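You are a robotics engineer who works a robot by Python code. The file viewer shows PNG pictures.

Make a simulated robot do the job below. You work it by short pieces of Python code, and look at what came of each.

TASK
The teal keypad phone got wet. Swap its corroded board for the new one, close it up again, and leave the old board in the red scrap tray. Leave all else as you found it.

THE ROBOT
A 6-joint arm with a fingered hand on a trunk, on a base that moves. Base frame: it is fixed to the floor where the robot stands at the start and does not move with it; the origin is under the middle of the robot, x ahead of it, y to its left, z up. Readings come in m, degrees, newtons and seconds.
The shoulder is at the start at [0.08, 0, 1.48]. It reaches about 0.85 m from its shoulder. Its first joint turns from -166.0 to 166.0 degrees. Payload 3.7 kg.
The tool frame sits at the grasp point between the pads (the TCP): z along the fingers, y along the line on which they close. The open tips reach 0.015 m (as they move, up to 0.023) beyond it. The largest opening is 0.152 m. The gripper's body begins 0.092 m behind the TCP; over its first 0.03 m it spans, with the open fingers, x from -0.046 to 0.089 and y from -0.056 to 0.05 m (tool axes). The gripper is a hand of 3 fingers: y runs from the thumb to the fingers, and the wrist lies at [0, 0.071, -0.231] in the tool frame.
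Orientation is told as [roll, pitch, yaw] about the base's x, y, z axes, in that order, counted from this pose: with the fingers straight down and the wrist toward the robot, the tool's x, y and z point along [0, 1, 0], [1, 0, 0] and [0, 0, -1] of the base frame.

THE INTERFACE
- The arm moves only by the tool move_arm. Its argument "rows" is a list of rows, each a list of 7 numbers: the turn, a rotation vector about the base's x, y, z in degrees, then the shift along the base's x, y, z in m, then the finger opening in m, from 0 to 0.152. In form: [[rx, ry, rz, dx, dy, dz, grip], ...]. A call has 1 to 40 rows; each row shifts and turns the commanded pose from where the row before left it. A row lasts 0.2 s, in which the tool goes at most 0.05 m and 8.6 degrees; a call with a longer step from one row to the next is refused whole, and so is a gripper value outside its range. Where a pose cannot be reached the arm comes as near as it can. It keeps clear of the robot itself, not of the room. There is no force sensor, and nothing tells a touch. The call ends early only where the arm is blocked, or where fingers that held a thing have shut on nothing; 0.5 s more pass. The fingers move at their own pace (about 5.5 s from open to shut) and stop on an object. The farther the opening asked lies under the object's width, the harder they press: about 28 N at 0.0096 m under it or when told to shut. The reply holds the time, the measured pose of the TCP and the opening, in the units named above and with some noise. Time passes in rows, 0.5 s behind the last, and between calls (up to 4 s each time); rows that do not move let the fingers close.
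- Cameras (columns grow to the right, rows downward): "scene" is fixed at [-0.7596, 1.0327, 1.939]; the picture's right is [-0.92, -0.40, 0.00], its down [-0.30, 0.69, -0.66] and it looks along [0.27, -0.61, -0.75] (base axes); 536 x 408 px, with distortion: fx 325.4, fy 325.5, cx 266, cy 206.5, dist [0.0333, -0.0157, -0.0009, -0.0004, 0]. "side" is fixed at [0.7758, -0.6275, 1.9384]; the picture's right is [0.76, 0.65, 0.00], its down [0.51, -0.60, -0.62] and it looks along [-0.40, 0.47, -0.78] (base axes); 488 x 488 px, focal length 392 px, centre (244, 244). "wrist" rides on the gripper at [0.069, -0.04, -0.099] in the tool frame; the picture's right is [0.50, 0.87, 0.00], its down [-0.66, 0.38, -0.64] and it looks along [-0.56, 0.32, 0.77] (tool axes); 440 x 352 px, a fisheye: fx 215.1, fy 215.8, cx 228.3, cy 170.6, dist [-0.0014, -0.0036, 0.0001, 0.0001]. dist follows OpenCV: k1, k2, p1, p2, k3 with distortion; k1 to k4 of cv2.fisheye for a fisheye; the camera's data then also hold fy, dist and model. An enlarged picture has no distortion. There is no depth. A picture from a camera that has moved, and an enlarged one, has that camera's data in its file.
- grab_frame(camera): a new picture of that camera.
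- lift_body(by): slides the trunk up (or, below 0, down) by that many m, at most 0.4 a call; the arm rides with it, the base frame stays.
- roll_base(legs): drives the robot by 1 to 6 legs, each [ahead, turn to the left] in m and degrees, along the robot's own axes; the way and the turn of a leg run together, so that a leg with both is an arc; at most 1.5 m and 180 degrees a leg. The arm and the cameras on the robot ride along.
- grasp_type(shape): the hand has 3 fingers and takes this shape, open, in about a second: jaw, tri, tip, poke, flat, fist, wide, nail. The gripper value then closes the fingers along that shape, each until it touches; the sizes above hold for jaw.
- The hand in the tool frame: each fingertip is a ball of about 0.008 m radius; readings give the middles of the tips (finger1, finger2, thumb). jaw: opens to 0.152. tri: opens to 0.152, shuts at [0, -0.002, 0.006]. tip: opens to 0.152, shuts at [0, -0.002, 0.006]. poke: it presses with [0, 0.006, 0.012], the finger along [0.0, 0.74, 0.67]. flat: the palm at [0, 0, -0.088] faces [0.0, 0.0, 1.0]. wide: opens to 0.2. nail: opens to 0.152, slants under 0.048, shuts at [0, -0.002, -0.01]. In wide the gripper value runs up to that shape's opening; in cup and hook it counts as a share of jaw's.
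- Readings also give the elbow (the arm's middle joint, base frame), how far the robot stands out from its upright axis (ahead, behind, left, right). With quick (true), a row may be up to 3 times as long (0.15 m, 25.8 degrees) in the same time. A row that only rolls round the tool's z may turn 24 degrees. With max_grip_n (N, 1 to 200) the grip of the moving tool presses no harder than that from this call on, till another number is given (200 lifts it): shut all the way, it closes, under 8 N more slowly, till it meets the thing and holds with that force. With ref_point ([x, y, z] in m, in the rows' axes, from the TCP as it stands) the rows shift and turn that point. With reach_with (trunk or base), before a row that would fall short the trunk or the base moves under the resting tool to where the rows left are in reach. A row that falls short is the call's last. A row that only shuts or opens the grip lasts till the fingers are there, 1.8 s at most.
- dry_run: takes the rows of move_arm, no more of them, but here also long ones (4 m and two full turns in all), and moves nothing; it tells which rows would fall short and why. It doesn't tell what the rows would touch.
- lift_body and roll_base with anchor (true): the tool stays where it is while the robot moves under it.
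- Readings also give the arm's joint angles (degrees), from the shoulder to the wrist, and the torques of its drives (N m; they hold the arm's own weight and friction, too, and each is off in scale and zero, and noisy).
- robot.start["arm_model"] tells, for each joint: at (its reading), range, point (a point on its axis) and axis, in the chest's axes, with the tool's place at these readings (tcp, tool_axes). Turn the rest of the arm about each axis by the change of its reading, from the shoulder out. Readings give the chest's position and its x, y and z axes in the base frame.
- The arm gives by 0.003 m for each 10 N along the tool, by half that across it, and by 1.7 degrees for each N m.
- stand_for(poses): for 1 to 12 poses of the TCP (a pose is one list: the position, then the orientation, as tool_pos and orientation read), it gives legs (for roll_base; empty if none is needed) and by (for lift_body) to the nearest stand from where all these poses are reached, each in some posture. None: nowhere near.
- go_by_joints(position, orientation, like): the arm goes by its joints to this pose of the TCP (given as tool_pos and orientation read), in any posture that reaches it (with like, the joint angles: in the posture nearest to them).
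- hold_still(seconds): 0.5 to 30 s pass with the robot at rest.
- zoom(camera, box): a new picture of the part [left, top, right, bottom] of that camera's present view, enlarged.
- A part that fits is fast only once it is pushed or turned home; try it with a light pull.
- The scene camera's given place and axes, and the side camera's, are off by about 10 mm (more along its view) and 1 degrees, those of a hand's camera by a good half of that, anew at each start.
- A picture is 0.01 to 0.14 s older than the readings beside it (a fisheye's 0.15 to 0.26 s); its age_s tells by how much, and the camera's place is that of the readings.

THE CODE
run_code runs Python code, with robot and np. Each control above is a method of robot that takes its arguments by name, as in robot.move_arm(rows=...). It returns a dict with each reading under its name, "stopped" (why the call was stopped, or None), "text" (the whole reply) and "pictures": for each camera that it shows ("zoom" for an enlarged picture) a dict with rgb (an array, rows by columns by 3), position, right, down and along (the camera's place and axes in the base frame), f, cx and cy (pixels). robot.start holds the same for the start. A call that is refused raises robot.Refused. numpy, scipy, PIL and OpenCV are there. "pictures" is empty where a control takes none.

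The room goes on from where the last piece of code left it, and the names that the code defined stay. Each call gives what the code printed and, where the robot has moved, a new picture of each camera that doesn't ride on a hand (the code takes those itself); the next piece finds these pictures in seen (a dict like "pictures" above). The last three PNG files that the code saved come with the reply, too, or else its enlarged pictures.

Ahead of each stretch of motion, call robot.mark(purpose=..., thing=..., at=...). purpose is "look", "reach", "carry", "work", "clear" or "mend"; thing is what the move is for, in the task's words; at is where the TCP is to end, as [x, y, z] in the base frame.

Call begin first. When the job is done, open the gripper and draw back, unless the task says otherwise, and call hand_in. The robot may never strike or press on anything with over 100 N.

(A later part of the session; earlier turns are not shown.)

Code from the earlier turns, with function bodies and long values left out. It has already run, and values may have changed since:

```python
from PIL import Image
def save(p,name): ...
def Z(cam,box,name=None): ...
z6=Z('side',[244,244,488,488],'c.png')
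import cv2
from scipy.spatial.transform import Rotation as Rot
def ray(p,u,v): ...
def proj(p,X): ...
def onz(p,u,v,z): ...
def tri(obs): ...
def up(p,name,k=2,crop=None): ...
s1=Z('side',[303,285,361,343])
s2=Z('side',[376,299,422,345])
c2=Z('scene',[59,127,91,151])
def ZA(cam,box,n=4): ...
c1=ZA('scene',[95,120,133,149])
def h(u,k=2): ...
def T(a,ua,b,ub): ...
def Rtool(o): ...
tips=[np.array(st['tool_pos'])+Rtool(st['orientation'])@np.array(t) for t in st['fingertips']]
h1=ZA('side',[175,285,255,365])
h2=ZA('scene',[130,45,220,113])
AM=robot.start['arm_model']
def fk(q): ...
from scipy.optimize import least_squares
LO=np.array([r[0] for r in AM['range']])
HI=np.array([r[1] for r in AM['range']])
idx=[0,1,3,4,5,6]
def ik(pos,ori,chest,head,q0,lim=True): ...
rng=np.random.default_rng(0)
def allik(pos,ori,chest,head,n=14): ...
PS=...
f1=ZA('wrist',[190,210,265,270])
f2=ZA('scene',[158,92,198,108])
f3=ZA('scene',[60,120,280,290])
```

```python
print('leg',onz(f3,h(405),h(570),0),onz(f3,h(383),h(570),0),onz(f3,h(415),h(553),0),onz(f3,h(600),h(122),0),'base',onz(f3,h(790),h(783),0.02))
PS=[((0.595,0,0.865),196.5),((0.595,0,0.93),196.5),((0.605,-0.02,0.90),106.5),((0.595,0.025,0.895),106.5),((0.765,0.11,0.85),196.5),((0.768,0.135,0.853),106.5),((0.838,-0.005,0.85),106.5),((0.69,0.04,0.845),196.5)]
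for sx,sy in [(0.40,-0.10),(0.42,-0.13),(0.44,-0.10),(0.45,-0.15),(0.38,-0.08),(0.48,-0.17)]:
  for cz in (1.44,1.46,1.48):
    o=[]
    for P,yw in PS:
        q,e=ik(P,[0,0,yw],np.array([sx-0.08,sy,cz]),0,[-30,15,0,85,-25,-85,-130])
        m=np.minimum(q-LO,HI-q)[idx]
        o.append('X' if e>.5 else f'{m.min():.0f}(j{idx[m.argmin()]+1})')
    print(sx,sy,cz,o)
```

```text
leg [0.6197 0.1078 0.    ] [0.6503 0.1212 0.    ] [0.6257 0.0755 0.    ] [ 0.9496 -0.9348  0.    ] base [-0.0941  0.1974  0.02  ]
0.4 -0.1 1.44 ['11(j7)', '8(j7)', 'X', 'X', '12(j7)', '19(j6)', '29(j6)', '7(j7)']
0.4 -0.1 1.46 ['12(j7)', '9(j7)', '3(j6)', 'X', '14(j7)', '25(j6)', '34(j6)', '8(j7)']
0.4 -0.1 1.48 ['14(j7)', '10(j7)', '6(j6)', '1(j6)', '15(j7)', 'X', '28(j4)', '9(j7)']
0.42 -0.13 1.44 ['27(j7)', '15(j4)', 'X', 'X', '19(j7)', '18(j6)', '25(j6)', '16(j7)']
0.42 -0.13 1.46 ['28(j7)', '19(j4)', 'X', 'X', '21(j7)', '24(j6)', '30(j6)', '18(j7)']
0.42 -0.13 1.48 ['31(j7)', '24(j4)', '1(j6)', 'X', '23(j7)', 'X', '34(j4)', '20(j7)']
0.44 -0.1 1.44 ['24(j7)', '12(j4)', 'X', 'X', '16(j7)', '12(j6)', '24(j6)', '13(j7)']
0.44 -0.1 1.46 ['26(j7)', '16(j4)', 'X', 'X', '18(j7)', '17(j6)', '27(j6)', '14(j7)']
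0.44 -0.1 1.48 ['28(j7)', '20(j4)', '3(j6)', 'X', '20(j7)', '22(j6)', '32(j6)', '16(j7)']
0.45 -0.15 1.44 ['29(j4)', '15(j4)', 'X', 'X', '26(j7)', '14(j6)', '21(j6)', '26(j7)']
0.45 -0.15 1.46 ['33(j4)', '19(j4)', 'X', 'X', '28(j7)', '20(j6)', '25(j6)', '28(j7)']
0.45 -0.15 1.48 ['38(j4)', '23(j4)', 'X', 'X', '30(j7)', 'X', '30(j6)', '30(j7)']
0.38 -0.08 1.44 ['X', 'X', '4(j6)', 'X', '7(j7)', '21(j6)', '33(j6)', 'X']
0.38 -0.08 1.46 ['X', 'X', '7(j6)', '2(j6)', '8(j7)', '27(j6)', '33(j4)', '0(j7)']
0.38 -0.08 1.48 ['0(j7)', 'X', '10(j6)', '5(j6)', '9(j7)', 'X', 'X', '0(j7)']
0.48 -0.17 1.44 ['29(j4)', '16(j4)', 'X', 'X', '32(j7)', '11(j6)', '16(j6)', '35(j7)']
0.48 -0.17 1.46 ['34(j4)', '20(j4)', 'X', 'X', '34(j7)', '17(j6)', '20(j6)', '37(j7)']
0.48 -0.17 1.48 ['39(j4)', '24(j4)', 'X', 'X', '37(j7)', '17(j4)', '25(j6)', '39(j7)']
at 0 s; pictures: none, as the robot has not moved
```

```python
for i in range(5):
    r=robot.zoom(camera='wrist',box=[190,210,265,270]);p=r['pictures']['zoom']
    print({k:v for k,v in r.items() if k not in('pictures','text')},p['position'],p['right'],p['along'],p['f'],p['cx'],p['cy'],p['rgb'].shape)
print(r['text'])
for i in range(3):
    r=robot.grab_frame(camera='wrist');p=r['pictures']['wrist']
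    print({k:v for k,v in r.items() if k not in('pictures','text')},p['position'],p['right'],p['along'])
print(r['text'])
print([m for m in dir(robot) if not m.startswith('_')])
```

```text
{'stopped': None, '5.38 times; it has an f, cx and cy of its own': ''} [ 0.3316 -0.2672  1.0483] [0.8662 0.4996 0.0005] [ 0.3228 -0.5591 -0.7636] 1157.4 224.8 -177.5 (440, 440, 3)
{'stopped': None, '5.38 times; it has an f, cx and cy of its own': ''} [ 0.3316 -0.2672  1.0483] [0.8662 0.4996 0.0005] [ 0.3228 -0.5591 -0.7636] 1157.4 224.8 -177.5 (440, 440, 3)
{'stopped': None, '5.38 times; it has an f, cx and cy of its own': ''} [ 0.3316 -0.2672  1.0483] [0.8662 0.4996 0.0005] [ 0.3228 -0.5591 -0.7636] 1157.4 224.8 -177.5 (440, 440, 3)
{'stopped': None, '5.38 times; it has an f, cx and cy of its own': ''} [ 0.3316 -0.2672  1.0483] [0.8662 0.4996 0.0005] [ 0.3228 -0.5591 -0.7636] 1157.4 224.8 -177.5 (440, 440, 3)
{'stopped': None, '5.38 times; it has an f, cx and cy of its own': ''} [ 0.3316 -0.2672  1.0483] [0.8662 0.4996 0.0005] [ 0.3228 -0.5591 -0.7636] 1157.4 224.8 -177.5 (440, 440, 3)
5.38 times; it has an f, cx and cy of its own
{'stopped': None, 'taken': ''} [ 0.3316 -0.2672  1.0483] [0.8662 0.4996 0.0005] [ 0.3228 -0.5591 -0.7636]
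{'stopped': None, 'taken': ''} [ 0.3316 -0.2672  1.0483] [0.8662 0.4996 0.0005] [ 0.3228 -0.5591 -0.7636]
{'stopped': None, 'taken': ''} [ 0.3316 -0.2672  1.0483] [0.8662 0.4996 0.0005] [ 0.3228 -0.5591 -0.7636]
taken
['Refused', 'start']
at 0 s; pictures: 045_zoom.png, 046_zoom.png, 047_zoom.png
```

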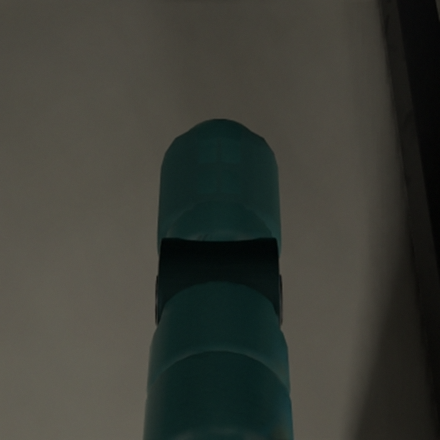

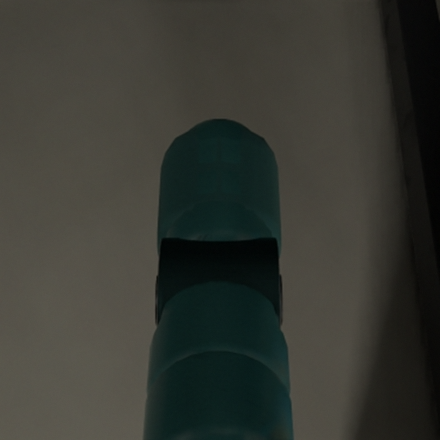

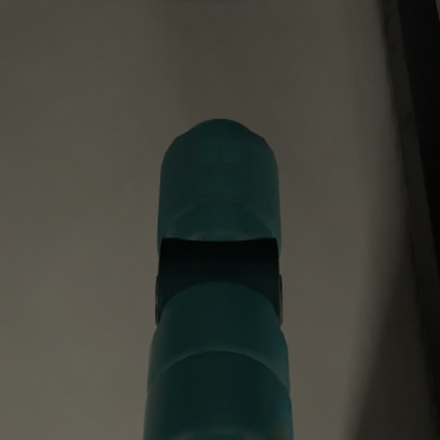

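```python
w0=robot.grab_frame(camera='wrist')['pictures']['wrist']
def br(p,g=0.6): 
    q=dict(p);q['rgb']=np.clip((np.asarray(p['rgb'],float)/255)**g*255,0,255);return q
def show(p,name,k=2,g=1.0,pts=[],lines=[],balls=[]):
    im=np.array(Image.fromarray(br(p,g)['rgb'].astype(np.uint8)).resize((int(p['rgb'].shape[1]*k),int(p['rgb'].shape[0]*k)),Image.LANCZOS))
    P=lambda X:(proj(p,X)+0.5)*k-0.5
    I=lambda u:tuple(int(round(x*16)) for x in u)
    for X in pts: cv2.circle(im,I(P(X)),48,(255,0,255),1,cv2.LINE_AA,4)
    for L in lines:
        for a,b in zip(L[:-1],L[1:]): cv2.line(im,I(P(a)),I(P(b)),(255,255,0),1,cv2.LINE_AA,4)
    for X in balls:
        d=np.array(X)-p['position'];D=np.linalg.norm(d);d/=D;a=np.cross(d,[0.3,0.2,1]);a/=np.linalg.norm(a);b=np.cross(d,a)
        c=[P(X+0.008*(np.cos(t)*a+np.sin(t)*b)) for t in np.linspace(0,2*np.pi,41)]
        for u,v in zip(c[:-1:2],c[1::2]): cv2.line(im,I(u),I(v),(255,80,80),1,cv2.LINE_AA,4)
    Image.fromarray(im).save(name)
w0a=ZA('wrist',[40,70,150,180]);w0b=ZA('wrist',[310,70,420,180]);w0c=f1
show(w0a,'a.png',g=.6,balls=[tips[2]]);show(w0b,'b.png',g=.6,balls=[tips[0]]);show(w0c,'c.png',g=.6,balls=[tips[1]])
for p,t in ((w0a,tips[2]),(w0b,tips[0]),(w0c,tips[1])): print(p['f'],p['cx'],p['cy'],(proj(p,t)+.5)*2-.5)
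```

```text
447.8 610.6 368.9 [590.282  381.7881]
434.3 -173.8 367.1 [250.3093 385.7006]
1157.4 224.8 -177.5 [439.0712 320.9128]
at 0 s; pictures: a.png, b.png, c.png
```

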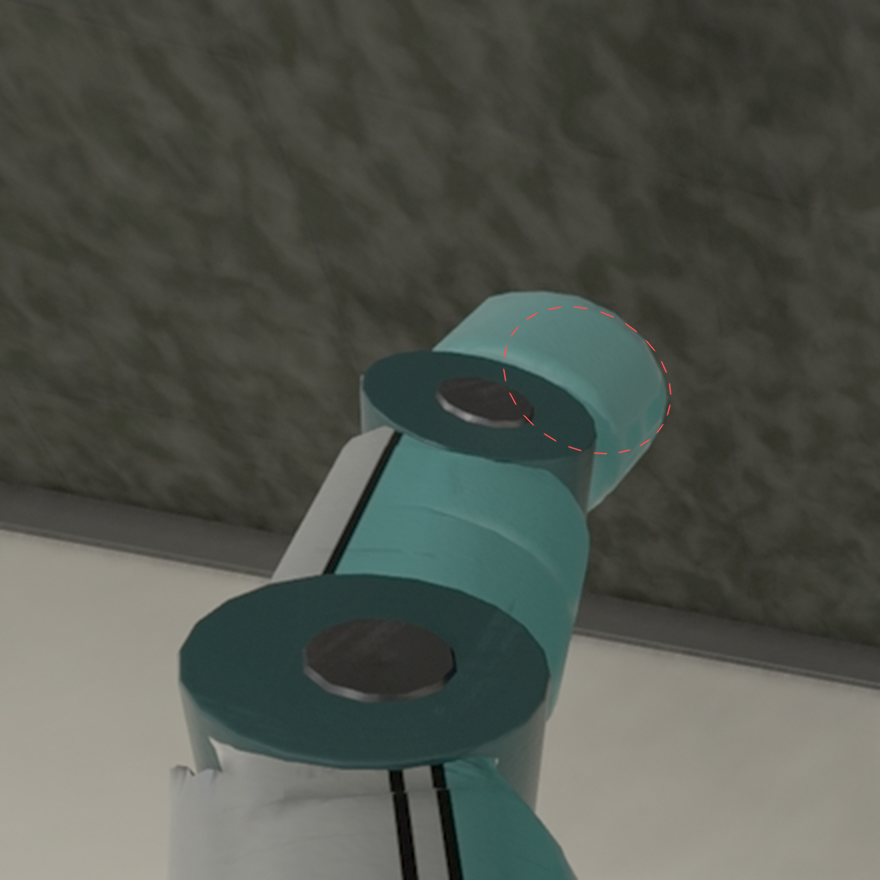

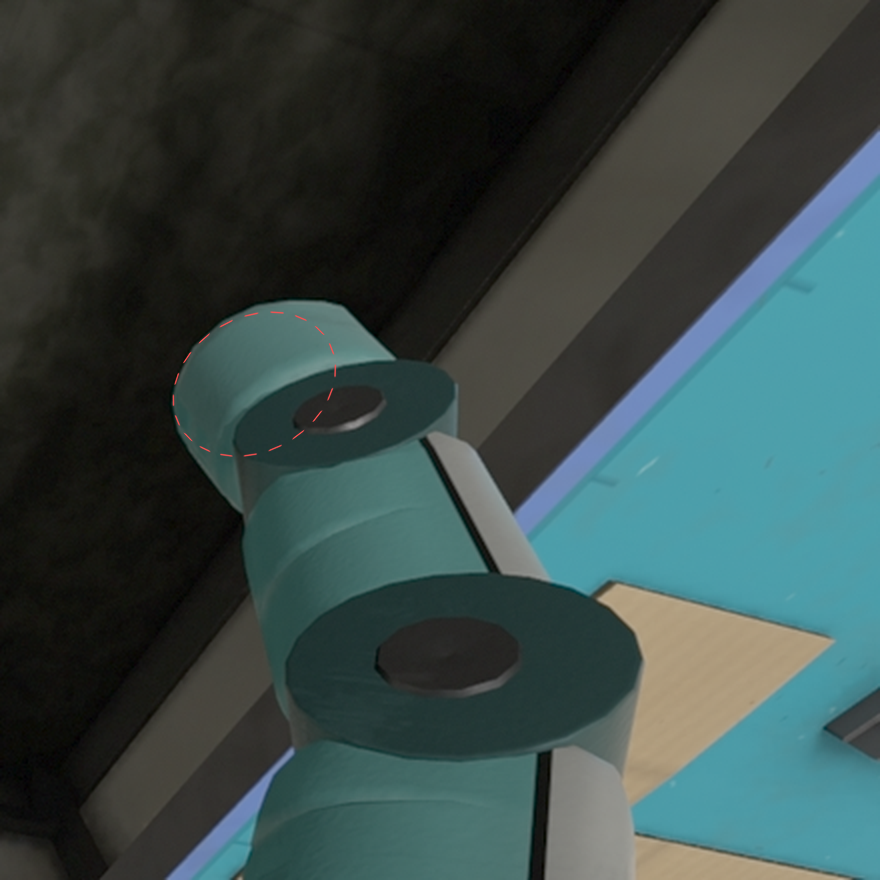

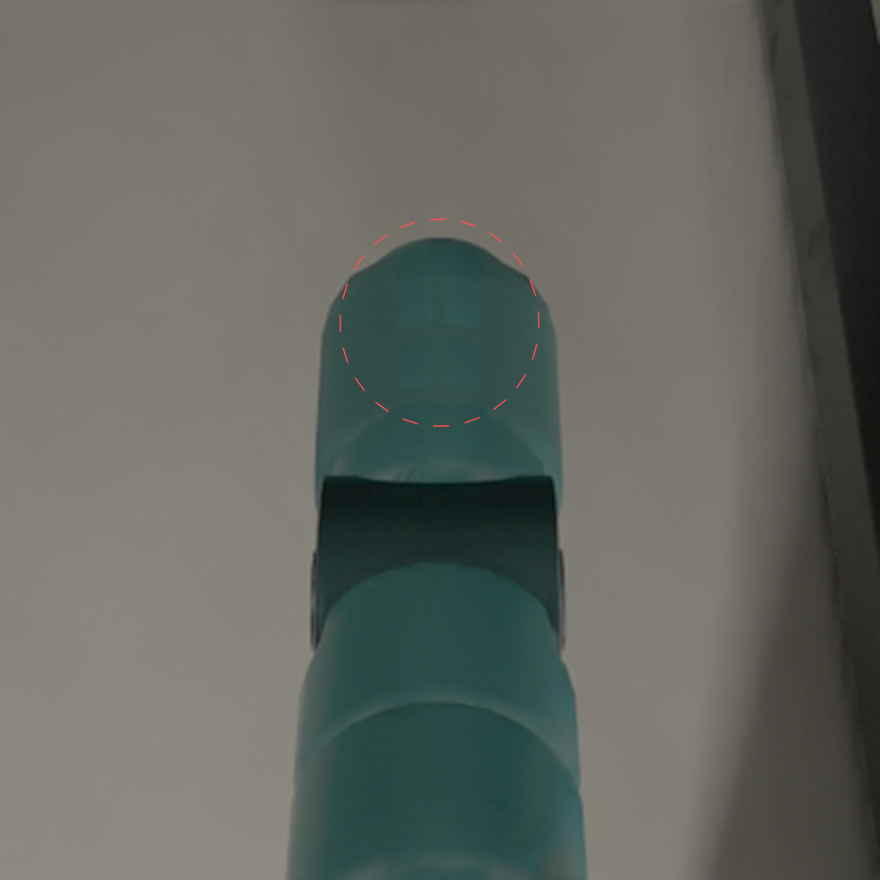

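```python
LOG=[]
def rd(r,full=False):
    global last
    last=r
    w=robot.grab_frame(camera='wrist')['pictures']['wrist']
    LOG.append(({k:v for k,v in r.items() if k!='pictures'},w))
    if full or r.get('stopped'): print(r['text'])
    else: print('t',r['clock'],'pos',r['tool_pos'],r['orientation'],'grip',r['grip_width'],'tips',r['fingertips'],'\n q',r['joint angles'],'tq',r['joint torques'],'chest',r['chest position'])
    return w
robot.mark(purpose='reach',thing='teal keypad phone',at=[0.52,-0.52,0.95])
r=robot.roll_base(legs=[[0.325,-24]])
w=rd(r,True)
print(w['position'],w['right'],w['along'])
for rr,ww in ((robot.start,w0),(r,w)):
    R=Rtool(rr['orientation']);print(R.T@(ww['position']-rr['tool_pos']),R.T@ww['right'],R.T@ww['along'])
```

```text
clock: 2.4
tool_pos: [0.5163, -0.5229, 0.9479]
orientation: [0.0, -0.2, -23.8]
grip_width: 0.152
shape: jaw
fingertips: [[0.0729, 0.0421, 0.0056], [-0.0728, 0.0419, 0.0064], [0.0, -0.0841, 0.0065]]
joint angles: [42.9, 37.0, 0.0, 49.7, -28.9, -115.1, -48.7]
joint torques: [0.47, 13.51, 0.27, 3.8, -0.28, -0.31, -0.11]
elbow: [0.4838, -0.3107, 1.2287]
trunk travel left (down, up): [-0.84, 0.0]
robot x, y, heading: [0.3161, -0.0659, -23.8]
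stands out: [0.501, 0.268, 0.304, 0.421]
chest position: [0.3138, -0.0646, 1.4793]
chest axes: [[0.9144, -0.4048, 0.0021], [0.4048, 0.9144, -0.0002], [-0.0018, 0.0011, 1.0]]
[ 0.5099 -0.444   1.0491] [0.9941 0.1086 0.0014] [ 0.0713 -0.6422 -0.7632]
[ 0.0678 -0.0377 -0.1009] [ 0.4966  0.8679 -0.0014] [-0.5589  0.3208  0.7646]
[ 0.0696 -0.0373 -0.1013] [0.5005 0.8657 0.0016] [-0.5588  0.3217  0.7643]
at 2 s; pictures: scene, side
```

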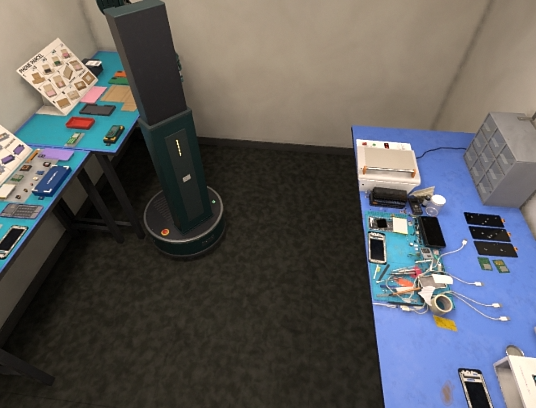

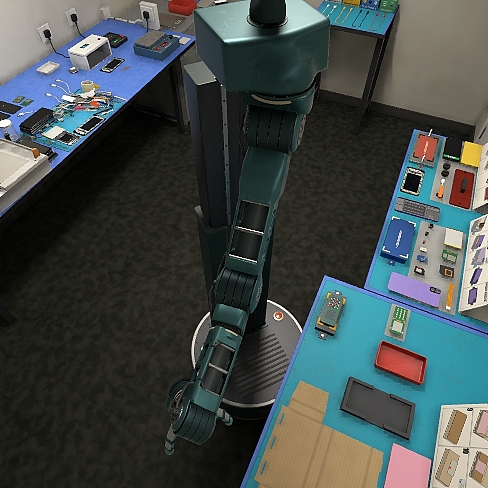

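```python
def tipsW(r): return [np.array(r['tool_pos'])+Rtool(r['orientation'])@np.array(t) for t in r['fingertips']]
r1=r; w1=w
h3=ZA('side',[155,380,240,465]);show(h3,'a.png',g=.7,balls=tipsW(r))
for t in tipsW(r): print((proj(h3,t)+.5)*2-.5)
def smooth(n):
    s=np.linspace(0,1,n+1); return s*s*(3-2*s)
def trap(n,a=0.25):
    t=(np.arange(n)+.5)/n; v=np.minimum(1,np.minimum(t,1-t)/a); return np.r_[0,np.cumsum(v)/v.sum()]
P0=np.array(r['tool_pos']);P1=np.array([0.585,0.0,0.925])
n=24
s=trap(n)
sy=trap(n,0.08)
rows=[]
for i in range(n):
    d=(P1-P0)*(s[i+1]-s[i]); rows.append([0,0,(196.5+23.8)*(sy[i+1]-sy[i]),*d,0.10])
print(np.abs(np.array(rows)).max(0))
print(robot.dry_run(rows=rows)['text'])
q=np.array(r['joint angles'])
for i in range(1,n+1,2):
    q,e=ik(P0+(P1-P0)*s[i],[0,0,-23.8+220.3*sy[i]],np.array(r['chest position']),-23.8,q);print(i,np.round(q),round(e,1))
```

```text
[805.4072 501.8412]
[134.0878 840.7062]
[267.0633 100.971 ]
[0.     0.     9.9758 0.0038 0.0291 0.0013 0.1   ]
would fall short: row 14, 15, 16, 17, 18, 19, 20, 21, 22, 23, 24 (row 14: the arm would meet the robot's body; short by 0.019 m and 7.0 degrees; another posture of the arm reaches the last pose; with reach_with the robot looks for a place from which the rows are in reach)
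fingertips at the last pose, as now bent (base frame): [[0.569, -0.082, 0.919], [0.527, 0.058, 0.919], [0.669, 0.023, 0.918]]
1 [  43.   36.    0.   51.  -30. -115.  -51.] 0.0
3 [  40.   28.    0.   65.  -37. -112.  -69.] 0.0
5 [  36.   18.    0.   82.  -41. -107.  -86.] 0.0
7 [  29.    6.    0.   98.  -41. -101.  -99.] 0.0
9 [  21.   -4.    0.  109.  -39.  -94. -109.] 0.0
11 [  12.  -14.    0.  117.  -37.  -87. -115.] 0.0
13 [  -2.  -21.    0.  123.  -35.  -81. -119.] 0.0
15 [ -18.  -26.    0.  125.  -34.  -77. -121.] 0.0
17 [ -36.  -28.    0.  125.  -34.  -75. -121.] 0.0
19 [ -51.  -27.    0.  124.  -32.  -73. -126.] 0.0
21 [ -56.  -26.    0.  123.  -25.  -66. -140.] 0.0
23 [ -55.  -25.    0.  123.  -13.  -60. -160.] 0.0
at 2 s; pictures: scene, side, a.png
```

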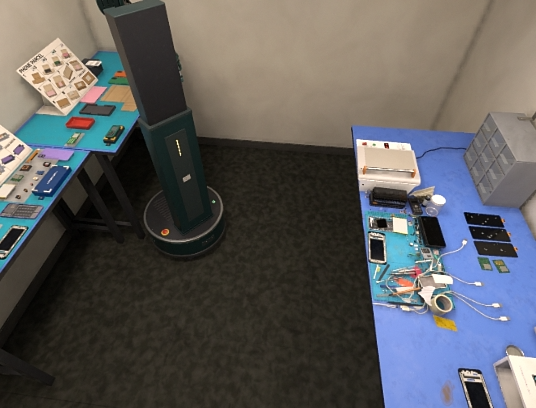

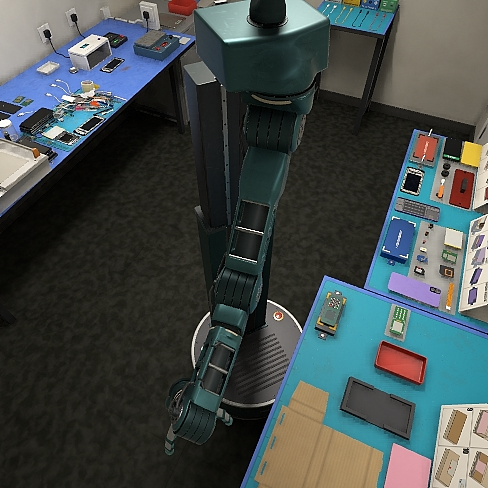

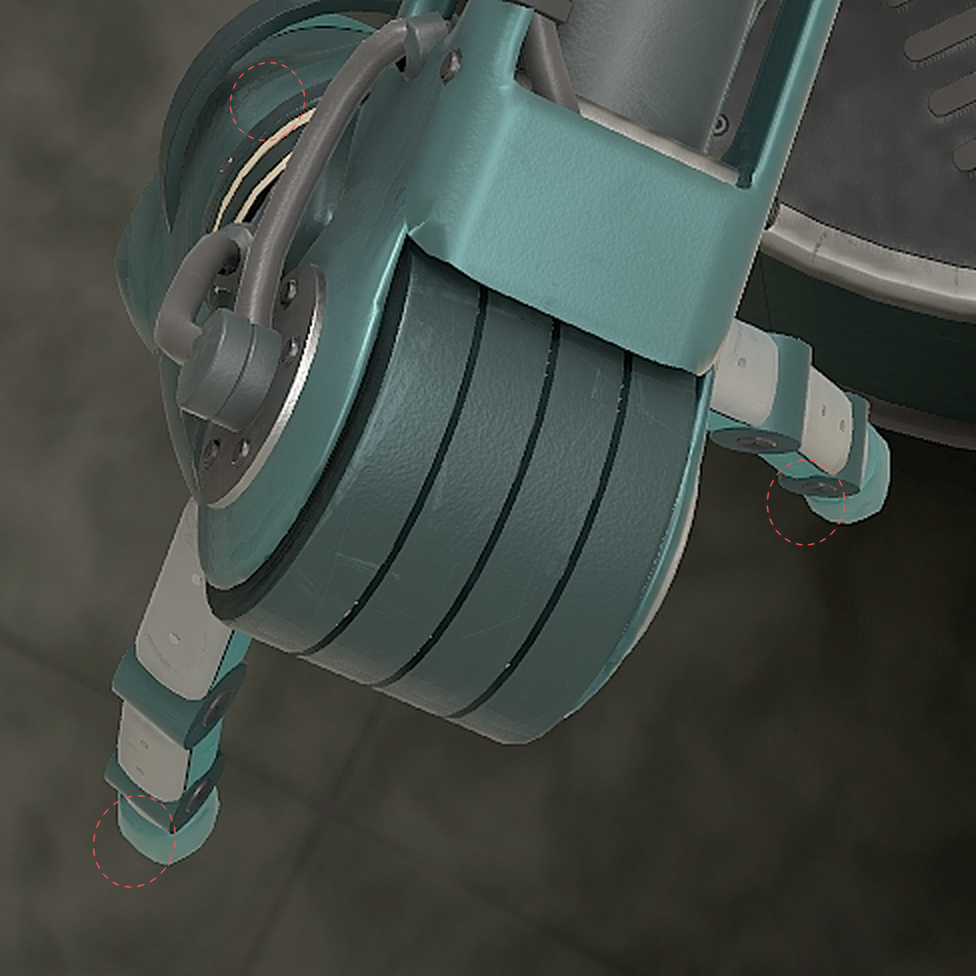

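```python
def path_rows(P0,P1,dyaw,grip,n,bulge=(0,0,0),ay=0.25):
    s=trap(n);sy=trap(n,ay);B=np.array(bulge,float)
    Ps=[P0+(P1-P0)*t+B*4*t*(1-t) for t in s]
    return [[0,0,float(dyaw*(sy[i+1]-sy[i])),*map(float,Ps[i+1]-Ps[i]),grip] for i in range(n)]
rows=path_rows(P0,P1,220.3,0.10,24,(0.09,0,0.0),0.08)
print(robot.dry_run(rows=rows)['text'])
def seq(P,y,L,g=0.05):
    o=[]
    for Q,z in L:
        o.append([0,0,z-y,*map(float,np.array(Q)-P),g]);P=np.array(Q);y=z
    return o
L=[((0.585,0,0.865),196.5),((0.585,0,0.91),196.5),((0.69,0.03,0.85),196.5),((0.765,0.11,0.85),196.5),((0.765,0.11,0.90),196.5),((0.83,-0.005,0.85),106.5),((0.60,-0.02,0.90),106.5),((0.59,0.025,0.87),106.5),((0.59,0.025,0.90),106.5),((0.60,-0.02,0.90),166.5),((0.775,0.09,0.855),166.5),((0.775,0.09,0.855),106.5),((0.76,0.135,0.855),106.5)]
print(robot.dry_run(rows=rows+seq(P1,196.5,L))['text'])
```

```text
every row is in reach
fingertips at the last pose, as now bent (base frame): [[0.569, -0.083, 0.919], [0.527, 0.057, 0.919], [0.669, 0.023, 0.918]]
would fall short: row 37 (row 37: the arm is stretched; short by 0.005 m and 0.0 degrees; another posture of the arm reaches the last pose; with reach_with the robot looks for a place from which the rows are in reach)
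fingertips at the last pose, as now bent (base frame): [[0.681, 0.154, 0.849], [0.821, 0.196, 0.849], [0.787, 0.054, 0.848]]
at 2 s; pictures: scene, side
```

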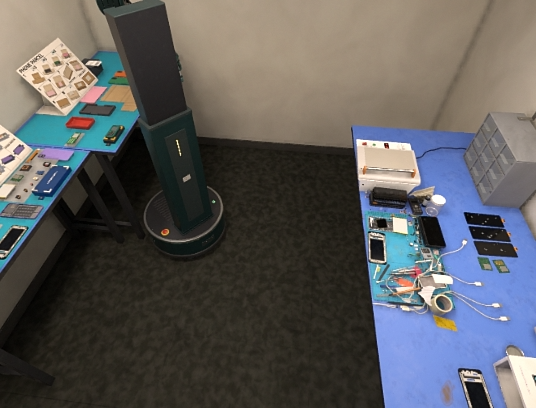

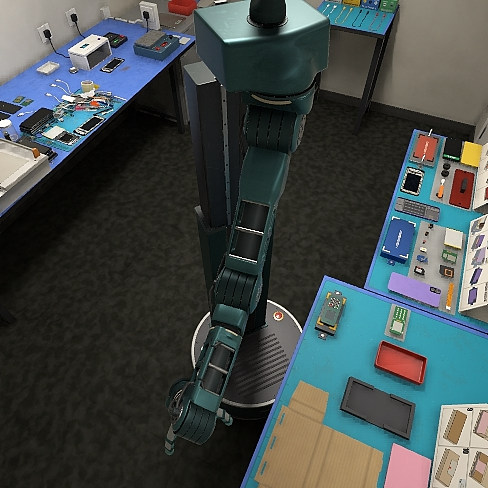

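```python
FO=[] # (cam, picture, u, v, name, sigma px)
def addF(cam,p,name,uv,sig=0.7,k=2): FO.append((cam,p,h(uv[0],k),h(uv[1],k),name,sig))
for n,a,b in [('k#',(487,201),(477,446)),('k*',(629,253),(339,434)),('kG',(578,405),(414,324)),('kR',(433,350),(551,335)),('w1',(410,407),(585,294)),('w2',(559,463),(444,285)),('w3',(510,606),(510,190)),('w4',(358,547),(650,198)),
 ('y1',(423,130),(540,540)),('y2',(724,240),(242,519)),('y4',(230,642),(784,177)),('scr',(589,135),(366,674)),('sp',(418,616),(598,167))]:
    addF('side',s1,n,a);addF('scene',c1,n,b)
for n,a,b in [('d#',(473,205),(428,523)),('d*',(611,256),(314,514)),('dR',(432,373),(518,411)),('dG',(573,426),(405,402))]:
    addF('side',s2,n,a,.5);addF('scene',c2,n,b,.5)
KN={}
for i,t in enumerate(tips): KN[f't0_{i}']=t+np.array([.002,-.001,.001])
for i,t in enumerate(tipsW(r1)): KN[f't1_{i}']=t
addF('side',h1,'t0_0',(712,406),3);addF('side',h1,'t0_1',(259,870),3);addF('side',h3,'t1_0',(843,480),3);addF('side',h3,'t1_1',(170,818),3)
addF('scene',h2,'t0_0',(401,654),2);addF('scene',h2,'t0_1',(574,505),2);addF('scene',h2,'t0_2',(717,634),2)
def corr(p,x):
    q=dict(p);A=np.array([p['right'],p['down'],p['along']],float).T
    U,_,Vt=np.linalg.svd(A);A=U@Vt
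    q['position']=np.array(p['position'])+A@x[:3];B=A@Rot.from_rotvec(x[3:]).as_matrix()
    q['right'],q['down'],q['along']=B.T;return q
names=sorted({o[4] for o in FO if o[4] not in KN})
X0=np.array([tri([(o[1],o[2],o[3]) for o in FO if o[4]==n])[0] for n in names])
def res(x):
    C={'side':x[:6],'scene':x[6:12]};Pt=dict(zip(names,x[12:].reshape(-1,3)));Pt.update(KN)
    o=[x[:12]/np.tile([.007,.007,.012,.012,.012,.012],2)]
    for cam,p,u,v,n,s in FO: o.append((proj(corr(p,C[cam]),Pt[n])-[u,v])/s)
    z=np.array([Pt[n][2] for n in ['k#','k*','kG','kR','w1','w2','w3','w4','sp']]);o.append((z-z.mean())/.0002)
    return np.concatenate(o)
S=least_squares(res,np.r_[np.zeros(12),X0.ravel()],x_scale=0.001)
CF={'side':S.x[:6],'scene':S.x[6:12]};PT=dict(zip(names,S.x[12:].reshape(-1,3)))
print(S.cost,CF)
for n in names: print(n,PT[n])
```

```text
8.52506607816811 {'side': array([-0.0063,  0.0001,  0.0057, -0.0062, -0.0026, -0.0034]), 'scene': array([-0.0038,  0.0005,  0.0004, -0.0091,  0.0093,  0.0046])}
d# [0.7452 0.1444 0.8311]
d* [0.7647 0.1501 0.831 ]
dG [0.7733 0.1207 0.8311]
dR [0.7537 0.115  0.8312]
k# [0.5668 0.0306 0.8517]
k* [0.5932 0.0384 0.8518]
kG [0.6034 0.005  0.8518]
kR [ 0.5768 -0.0028  0.8518]
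scr [0.5692 0.0718 0.8261]
sp [ 0.6048 -0.0503  0.8518]
w1 [ 0.5799 -0.0159  0.8517]
w2 [ 0.607  -0.0075  0.8517]
w3 [ 0.6161 -0.0376  0.8516]
w4 [ 0.5888 -0.046   0.8518]
y1 [0.5472 0.041  0.8426]
y2 [0.6037 0.0582 0.8425]
y4 [ 0.5805 -0.0718  0.8424]
at 2 s; pictures: none, as the robot has not moved
```

```python
def frame(c,a):
    return np.array(c,float),Rot.from_euler('z',a,degrees=True).as_matrix()
def toL(F,X): return F[1].T@(np.array(X)-F[0])*1000
def toW(F,x): return F[0]+F[1]@np.array(x,float)/1000
FP=frame([0.5921,-0.0068,0.8517],16.6)
def ortho(p,F,z,xr,yr,s=8,g=0.7,grid=5):
    xs=np.arange(xr[0]*s,xr[1]*s)/s;ys=np.arange(yr[1]*s,yr[0]*s,-1)/s
    X,Y=np.meshgrid(xs,ys);W=F[0]+np.stack([X,Y,np.full_like(X,z)],-1)@F[1].T/1000
    d=W-p['position'];c=d@np.array([p['right'],p['down'],p['along']]).T
    u=p['cx']+p['f']*c[...,0]/c[...,2];v=p['cy']+p['f']*c[...,1]/c[...,2]
    im=cv2.remap(br(p,g)['rgb'].astype(np.float32),u.astype(np.float32),v.astype(np.float32),cv2.INTER_CUBIC).clip(0,255).astype(np.uint8)
    if grid:
        ov=im.copy()
        for x in range(int(np.ceil(xr[0]/grid))*grid,xr[1],grid):
            cv2.line(ov,(int((x-xr[0])*s),0),(int((x-xr[0])*s),im.shape[0]),(255,255,255),1)
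        for y in range(int(np.ceil(yr[0]/grid))*grid,yr[1],grid):
            cv2.line(ov,(0,int((yr[1]-y)*s)),(im.shape[1],int((yr[1]-y)*s)),(255,255,255),1)
        im=cv2.addWeighted(im,.78,ov,.22,0)
        for x in range(int(np.ceil(xr[0]/10))*10,xr[1],10): cv2.putText(im,str(x),(int((x-xr[0])*s)+2,12),0,.4,(255,255,0),1)
        for y in range(int(np.ceil(yr[0]/10))*10,yr[1],10): cv2.putText(im,str(y),(2,int((yr[1]-y)*s)-2),0,.4,(255,255,0),1)
    return im
def sv(name,*ims): Image.fromarray(np.hstack(ims)).save(name)
s1c=corr(s1,CF['side']);c1c=corr(c1,CF['scene'])
sv('a.png',ortho(s1c,FP,0,(-38,38),(-66,66)),ortho(c1c,FP,0,(-38,38),(-66,66)))
sv('b.png',ortho(s1c,FP,-9.2,(-38,38),(-66,66)),ortho(c1c,FP,-9.2,(-38,38),(-66,66)))
```

```text
at 2 s; pictures: a.png, b.png
```

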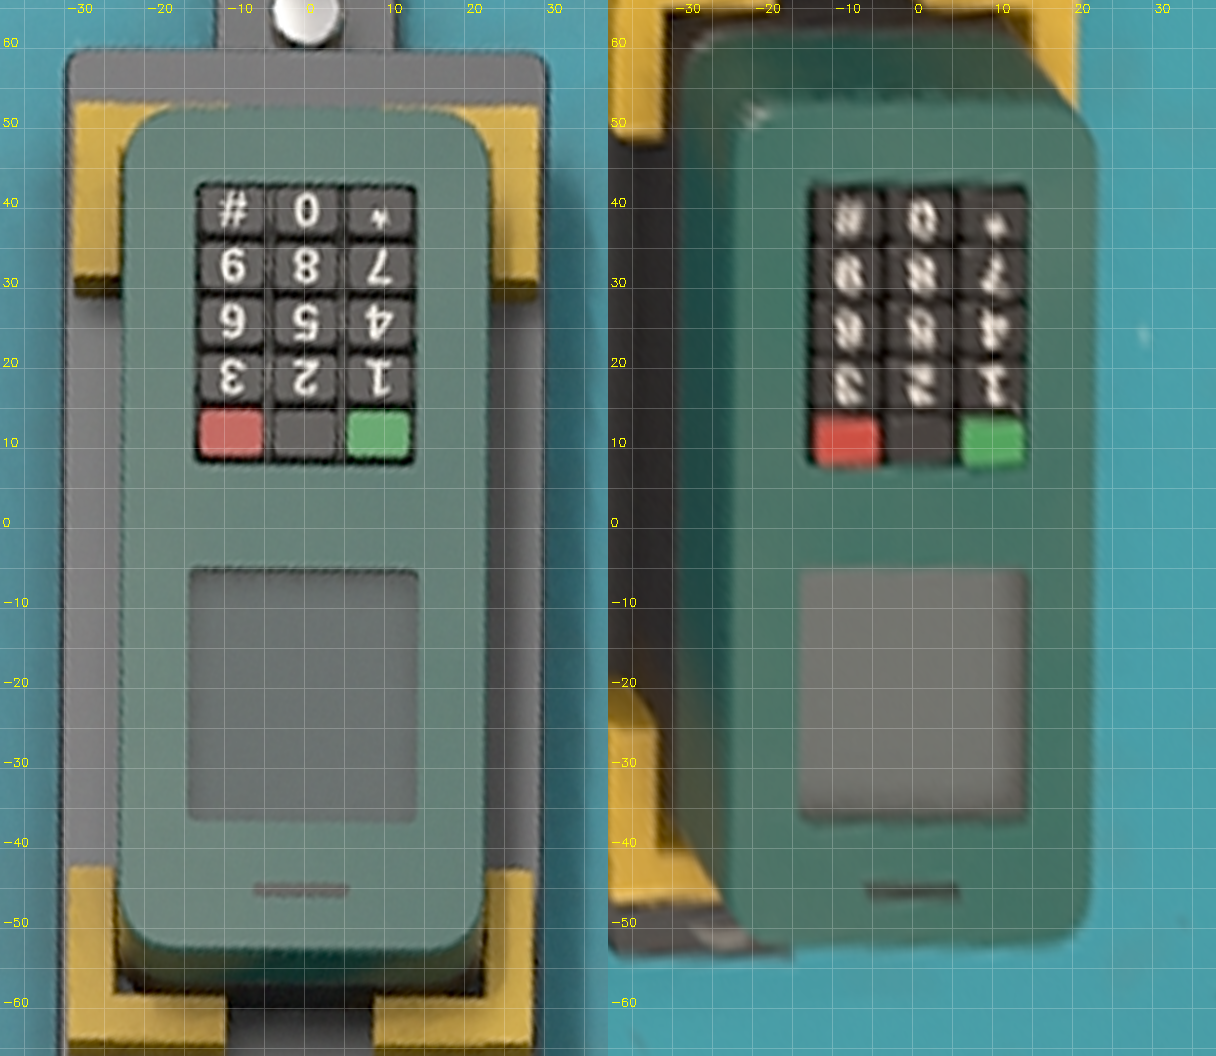

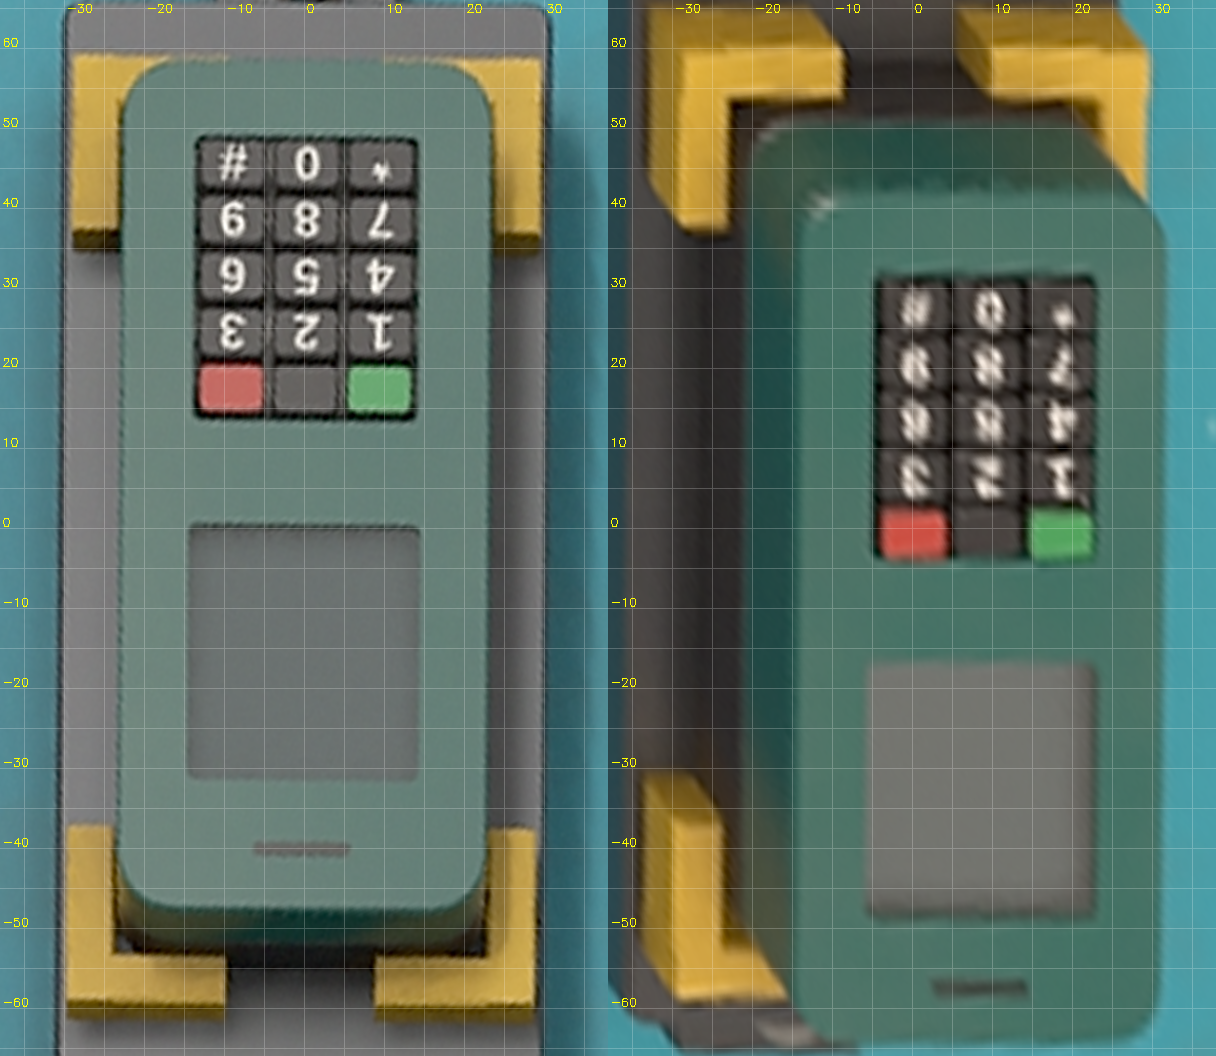

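```python
FP=frame(toW(FP,[-0.1,0.2,0]),16.3)
P0=np.array(last['tool_pos']);P1=toW(FP,[0,-24.7,43])
rows=path_rows(P0,P1,106.3+23.8,0.072,18,(0.07,0,0.0),0.1)
d=robot.dry_run(rows=rows)['text'];print(P1,d)
if d.startswith('every'):
    robot.mark(purpose='reach',thing="phone's teal front cover",at=P1.tolist())
    w2=rd(robot.move_arm(rows=rows),True);r2=last
    show(w2,'a.png',balls=tipsW(last))
```

```text
[ 0.5989 -0.0303  0.8947] every row is in reach
fingertips at the last pose, as now bent (base frame): [[0.52, -0.012, 0.889], [0.66, 0.029, 0.889], [0.626, -0.112, 0.889]]
clock: 6.5
tool_pos: [0.6024, -0.0316, 0.8936]
orientation: [0.1, -0.1, 106.3]
grip_width: 0.0719
shape: jaw
fingertips: [[0.0384, 0.0224, 0.0051], [-0.0373, 0.0224, 0.0058], [-0.0006, -0.0445, 0.0064]]
joint angles: [-58.8, -10.7, 0.0, 105.6, -39.2, -105.7, -78.8]
joint torques: [0.99, 2.04, 0.33, 4.12, -0.4, -0.11, -0.08]
elbow: [0.3693, -0.115, 1.1368]
joints allow a turn about the tool's z of: [10.0, -80.0]
trunk travel left (down, up): [-0.84, 0.0]
robot x, y, heading: [0.3162, -0.0659, -23.8]
stands out: [0.306, 0.268, 0.304, 0.304]
chest position: [0.3171, -0.0663, 1.4801]
chest axes: [[0.914, -0.4058, 0.0], [0.4058, 0.914, 0.0], [0.0, 0.0, 1.0]]
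at 7 s; pictures: scene, side, a.png
```

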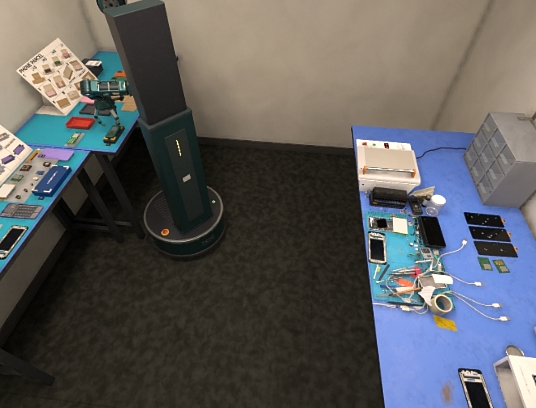

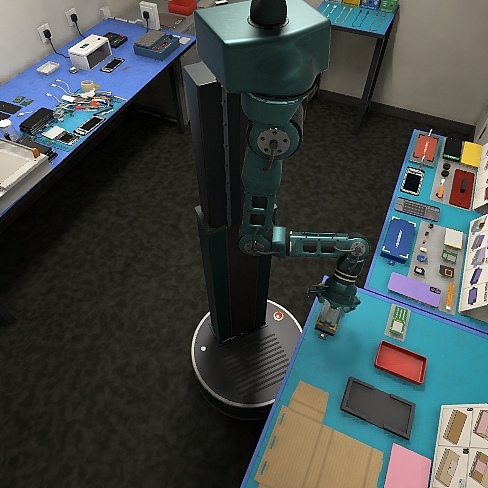

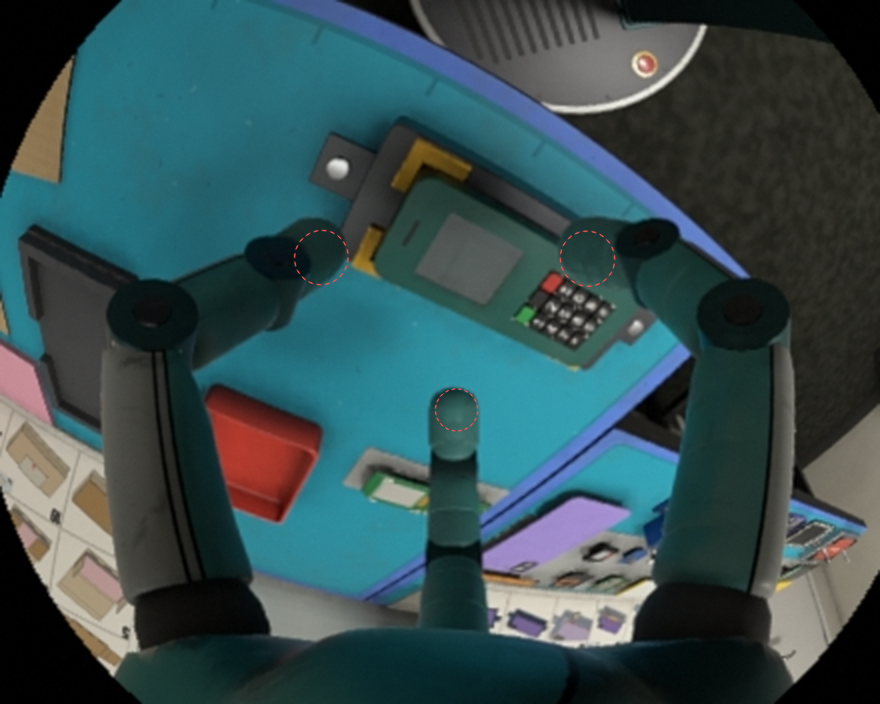

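```python
R=Rtool(last['orientation']);print(R.T@(w2['position']-last['tool_pos']),R.T@w2['right'],R.T@w2['along'])
w2a=ZA('wrist',[140,40,340,240]);w2b=ZA('wrist',[170,60,270,160]);w2c=ZA('wrist',[240,110,330,200])
s2a=ZA('side',[293,270,373,350]);c2a=ZA('scene',[80,98,146,148])
show(w2a,'a.png',k=2.5,g=.7,balls=tipsW(last),pts=list(PT.values()))
show(corr(s2a,CF['side']),'b.png',g=.7,balls=tipsW(last));show(corr(c2a,CF['scene']),'c.png',g=.7,balls=tipsW(last))
```

```text
[ 0.07   -0.0392 -0.1013] [0.5007 0.8656 0.0004] [-0.558   0.3223  0.7647]
at 7 s; pictures: a.png, b.png, c.png
```

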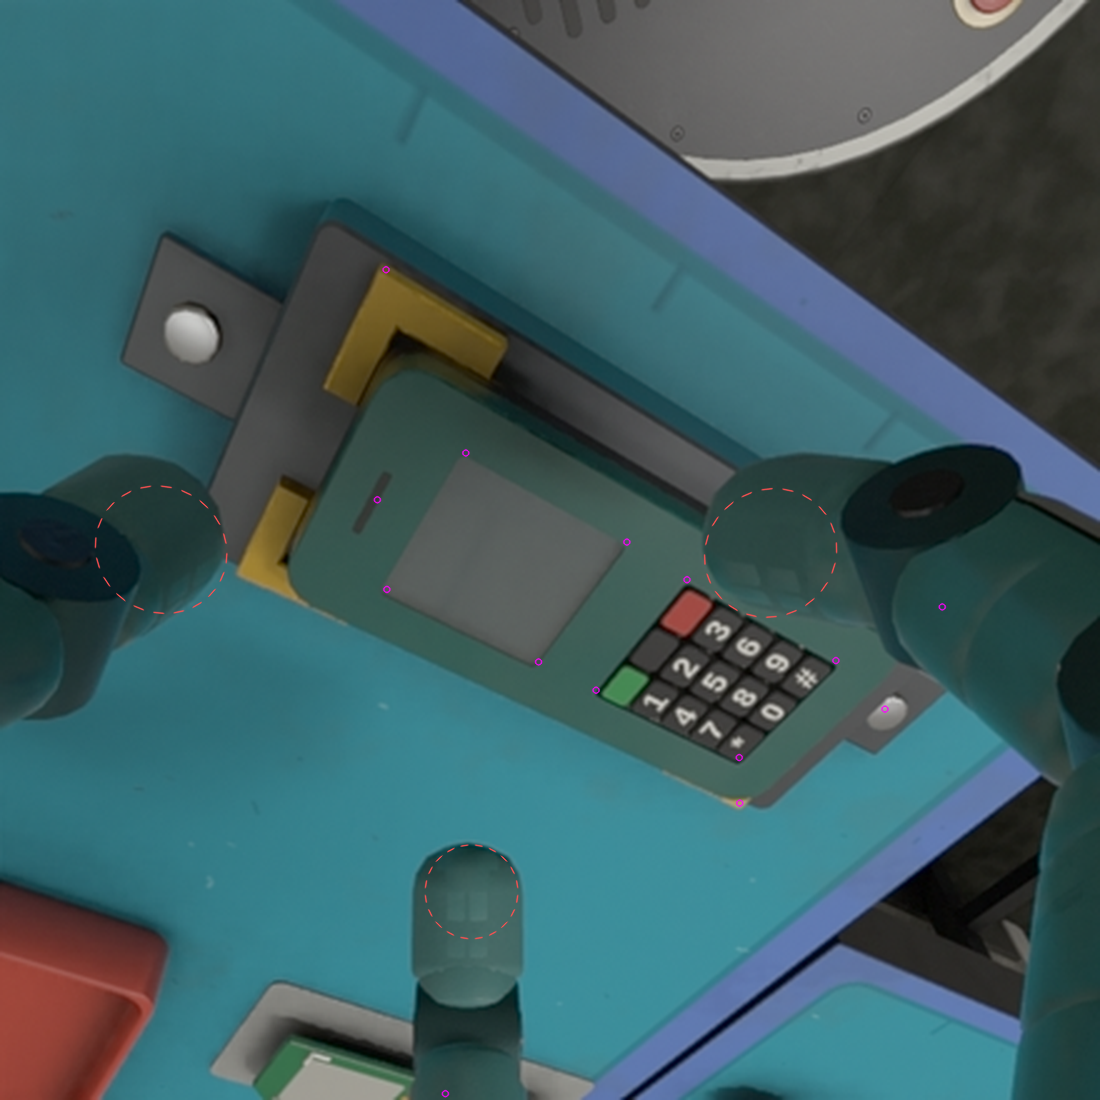

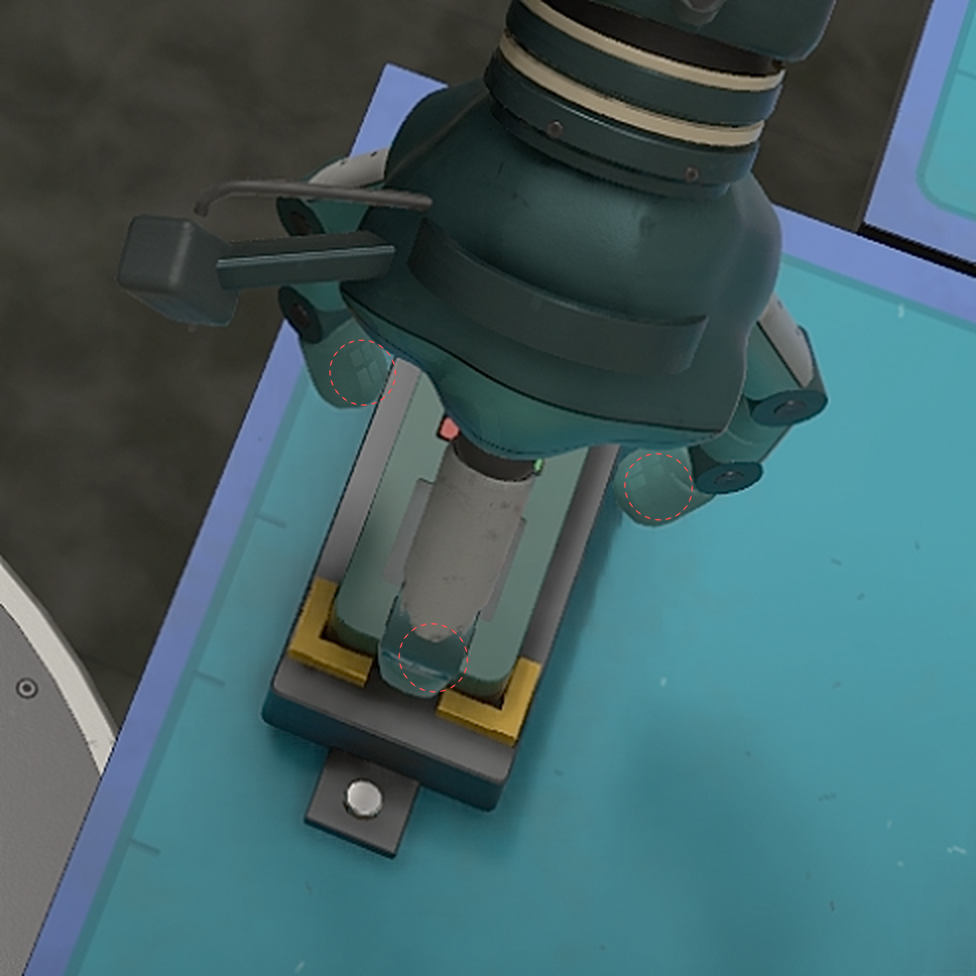

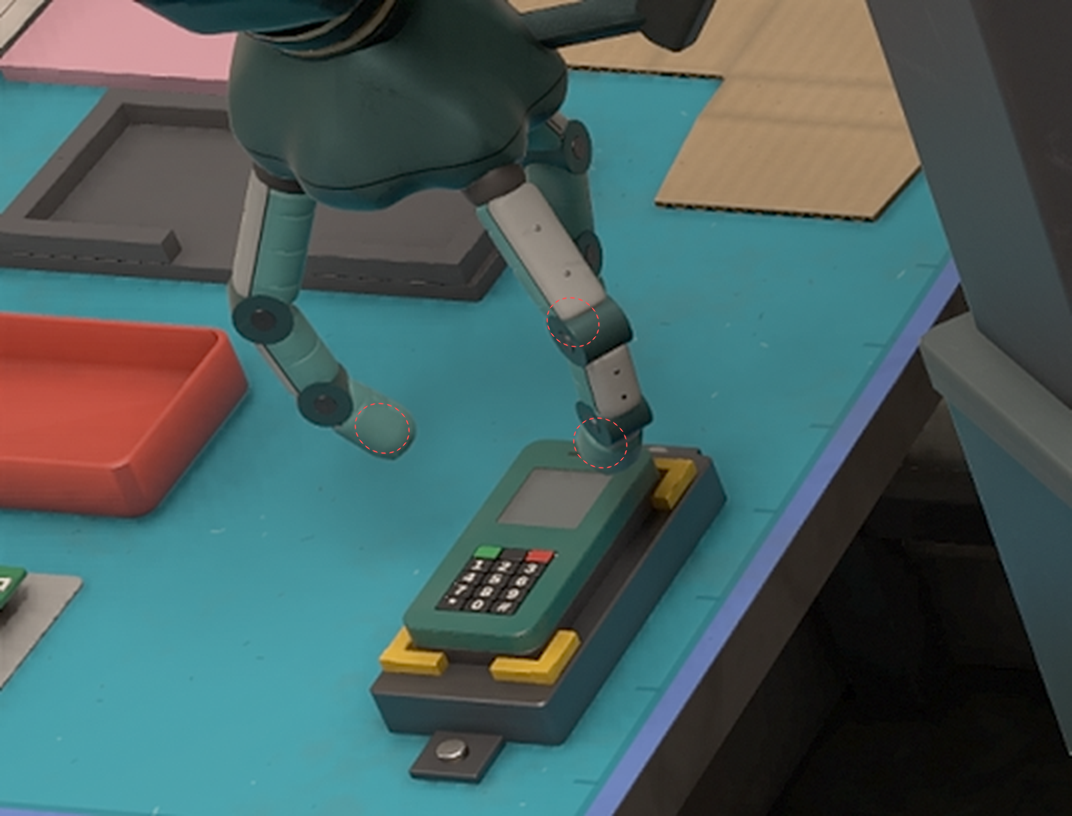

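```python
w2d=ZA('wrist',[50,85,180,185]);w2e=ZA('wrist',[275,85,405,185])
show(w2d,'a.png',g=.5);show(w2e,'b.png',g=.5);show(w2a,'c.png',k=2.5,g=.7)
```

```text
at 7 s; pictures: a.png, b.png, c.png
```

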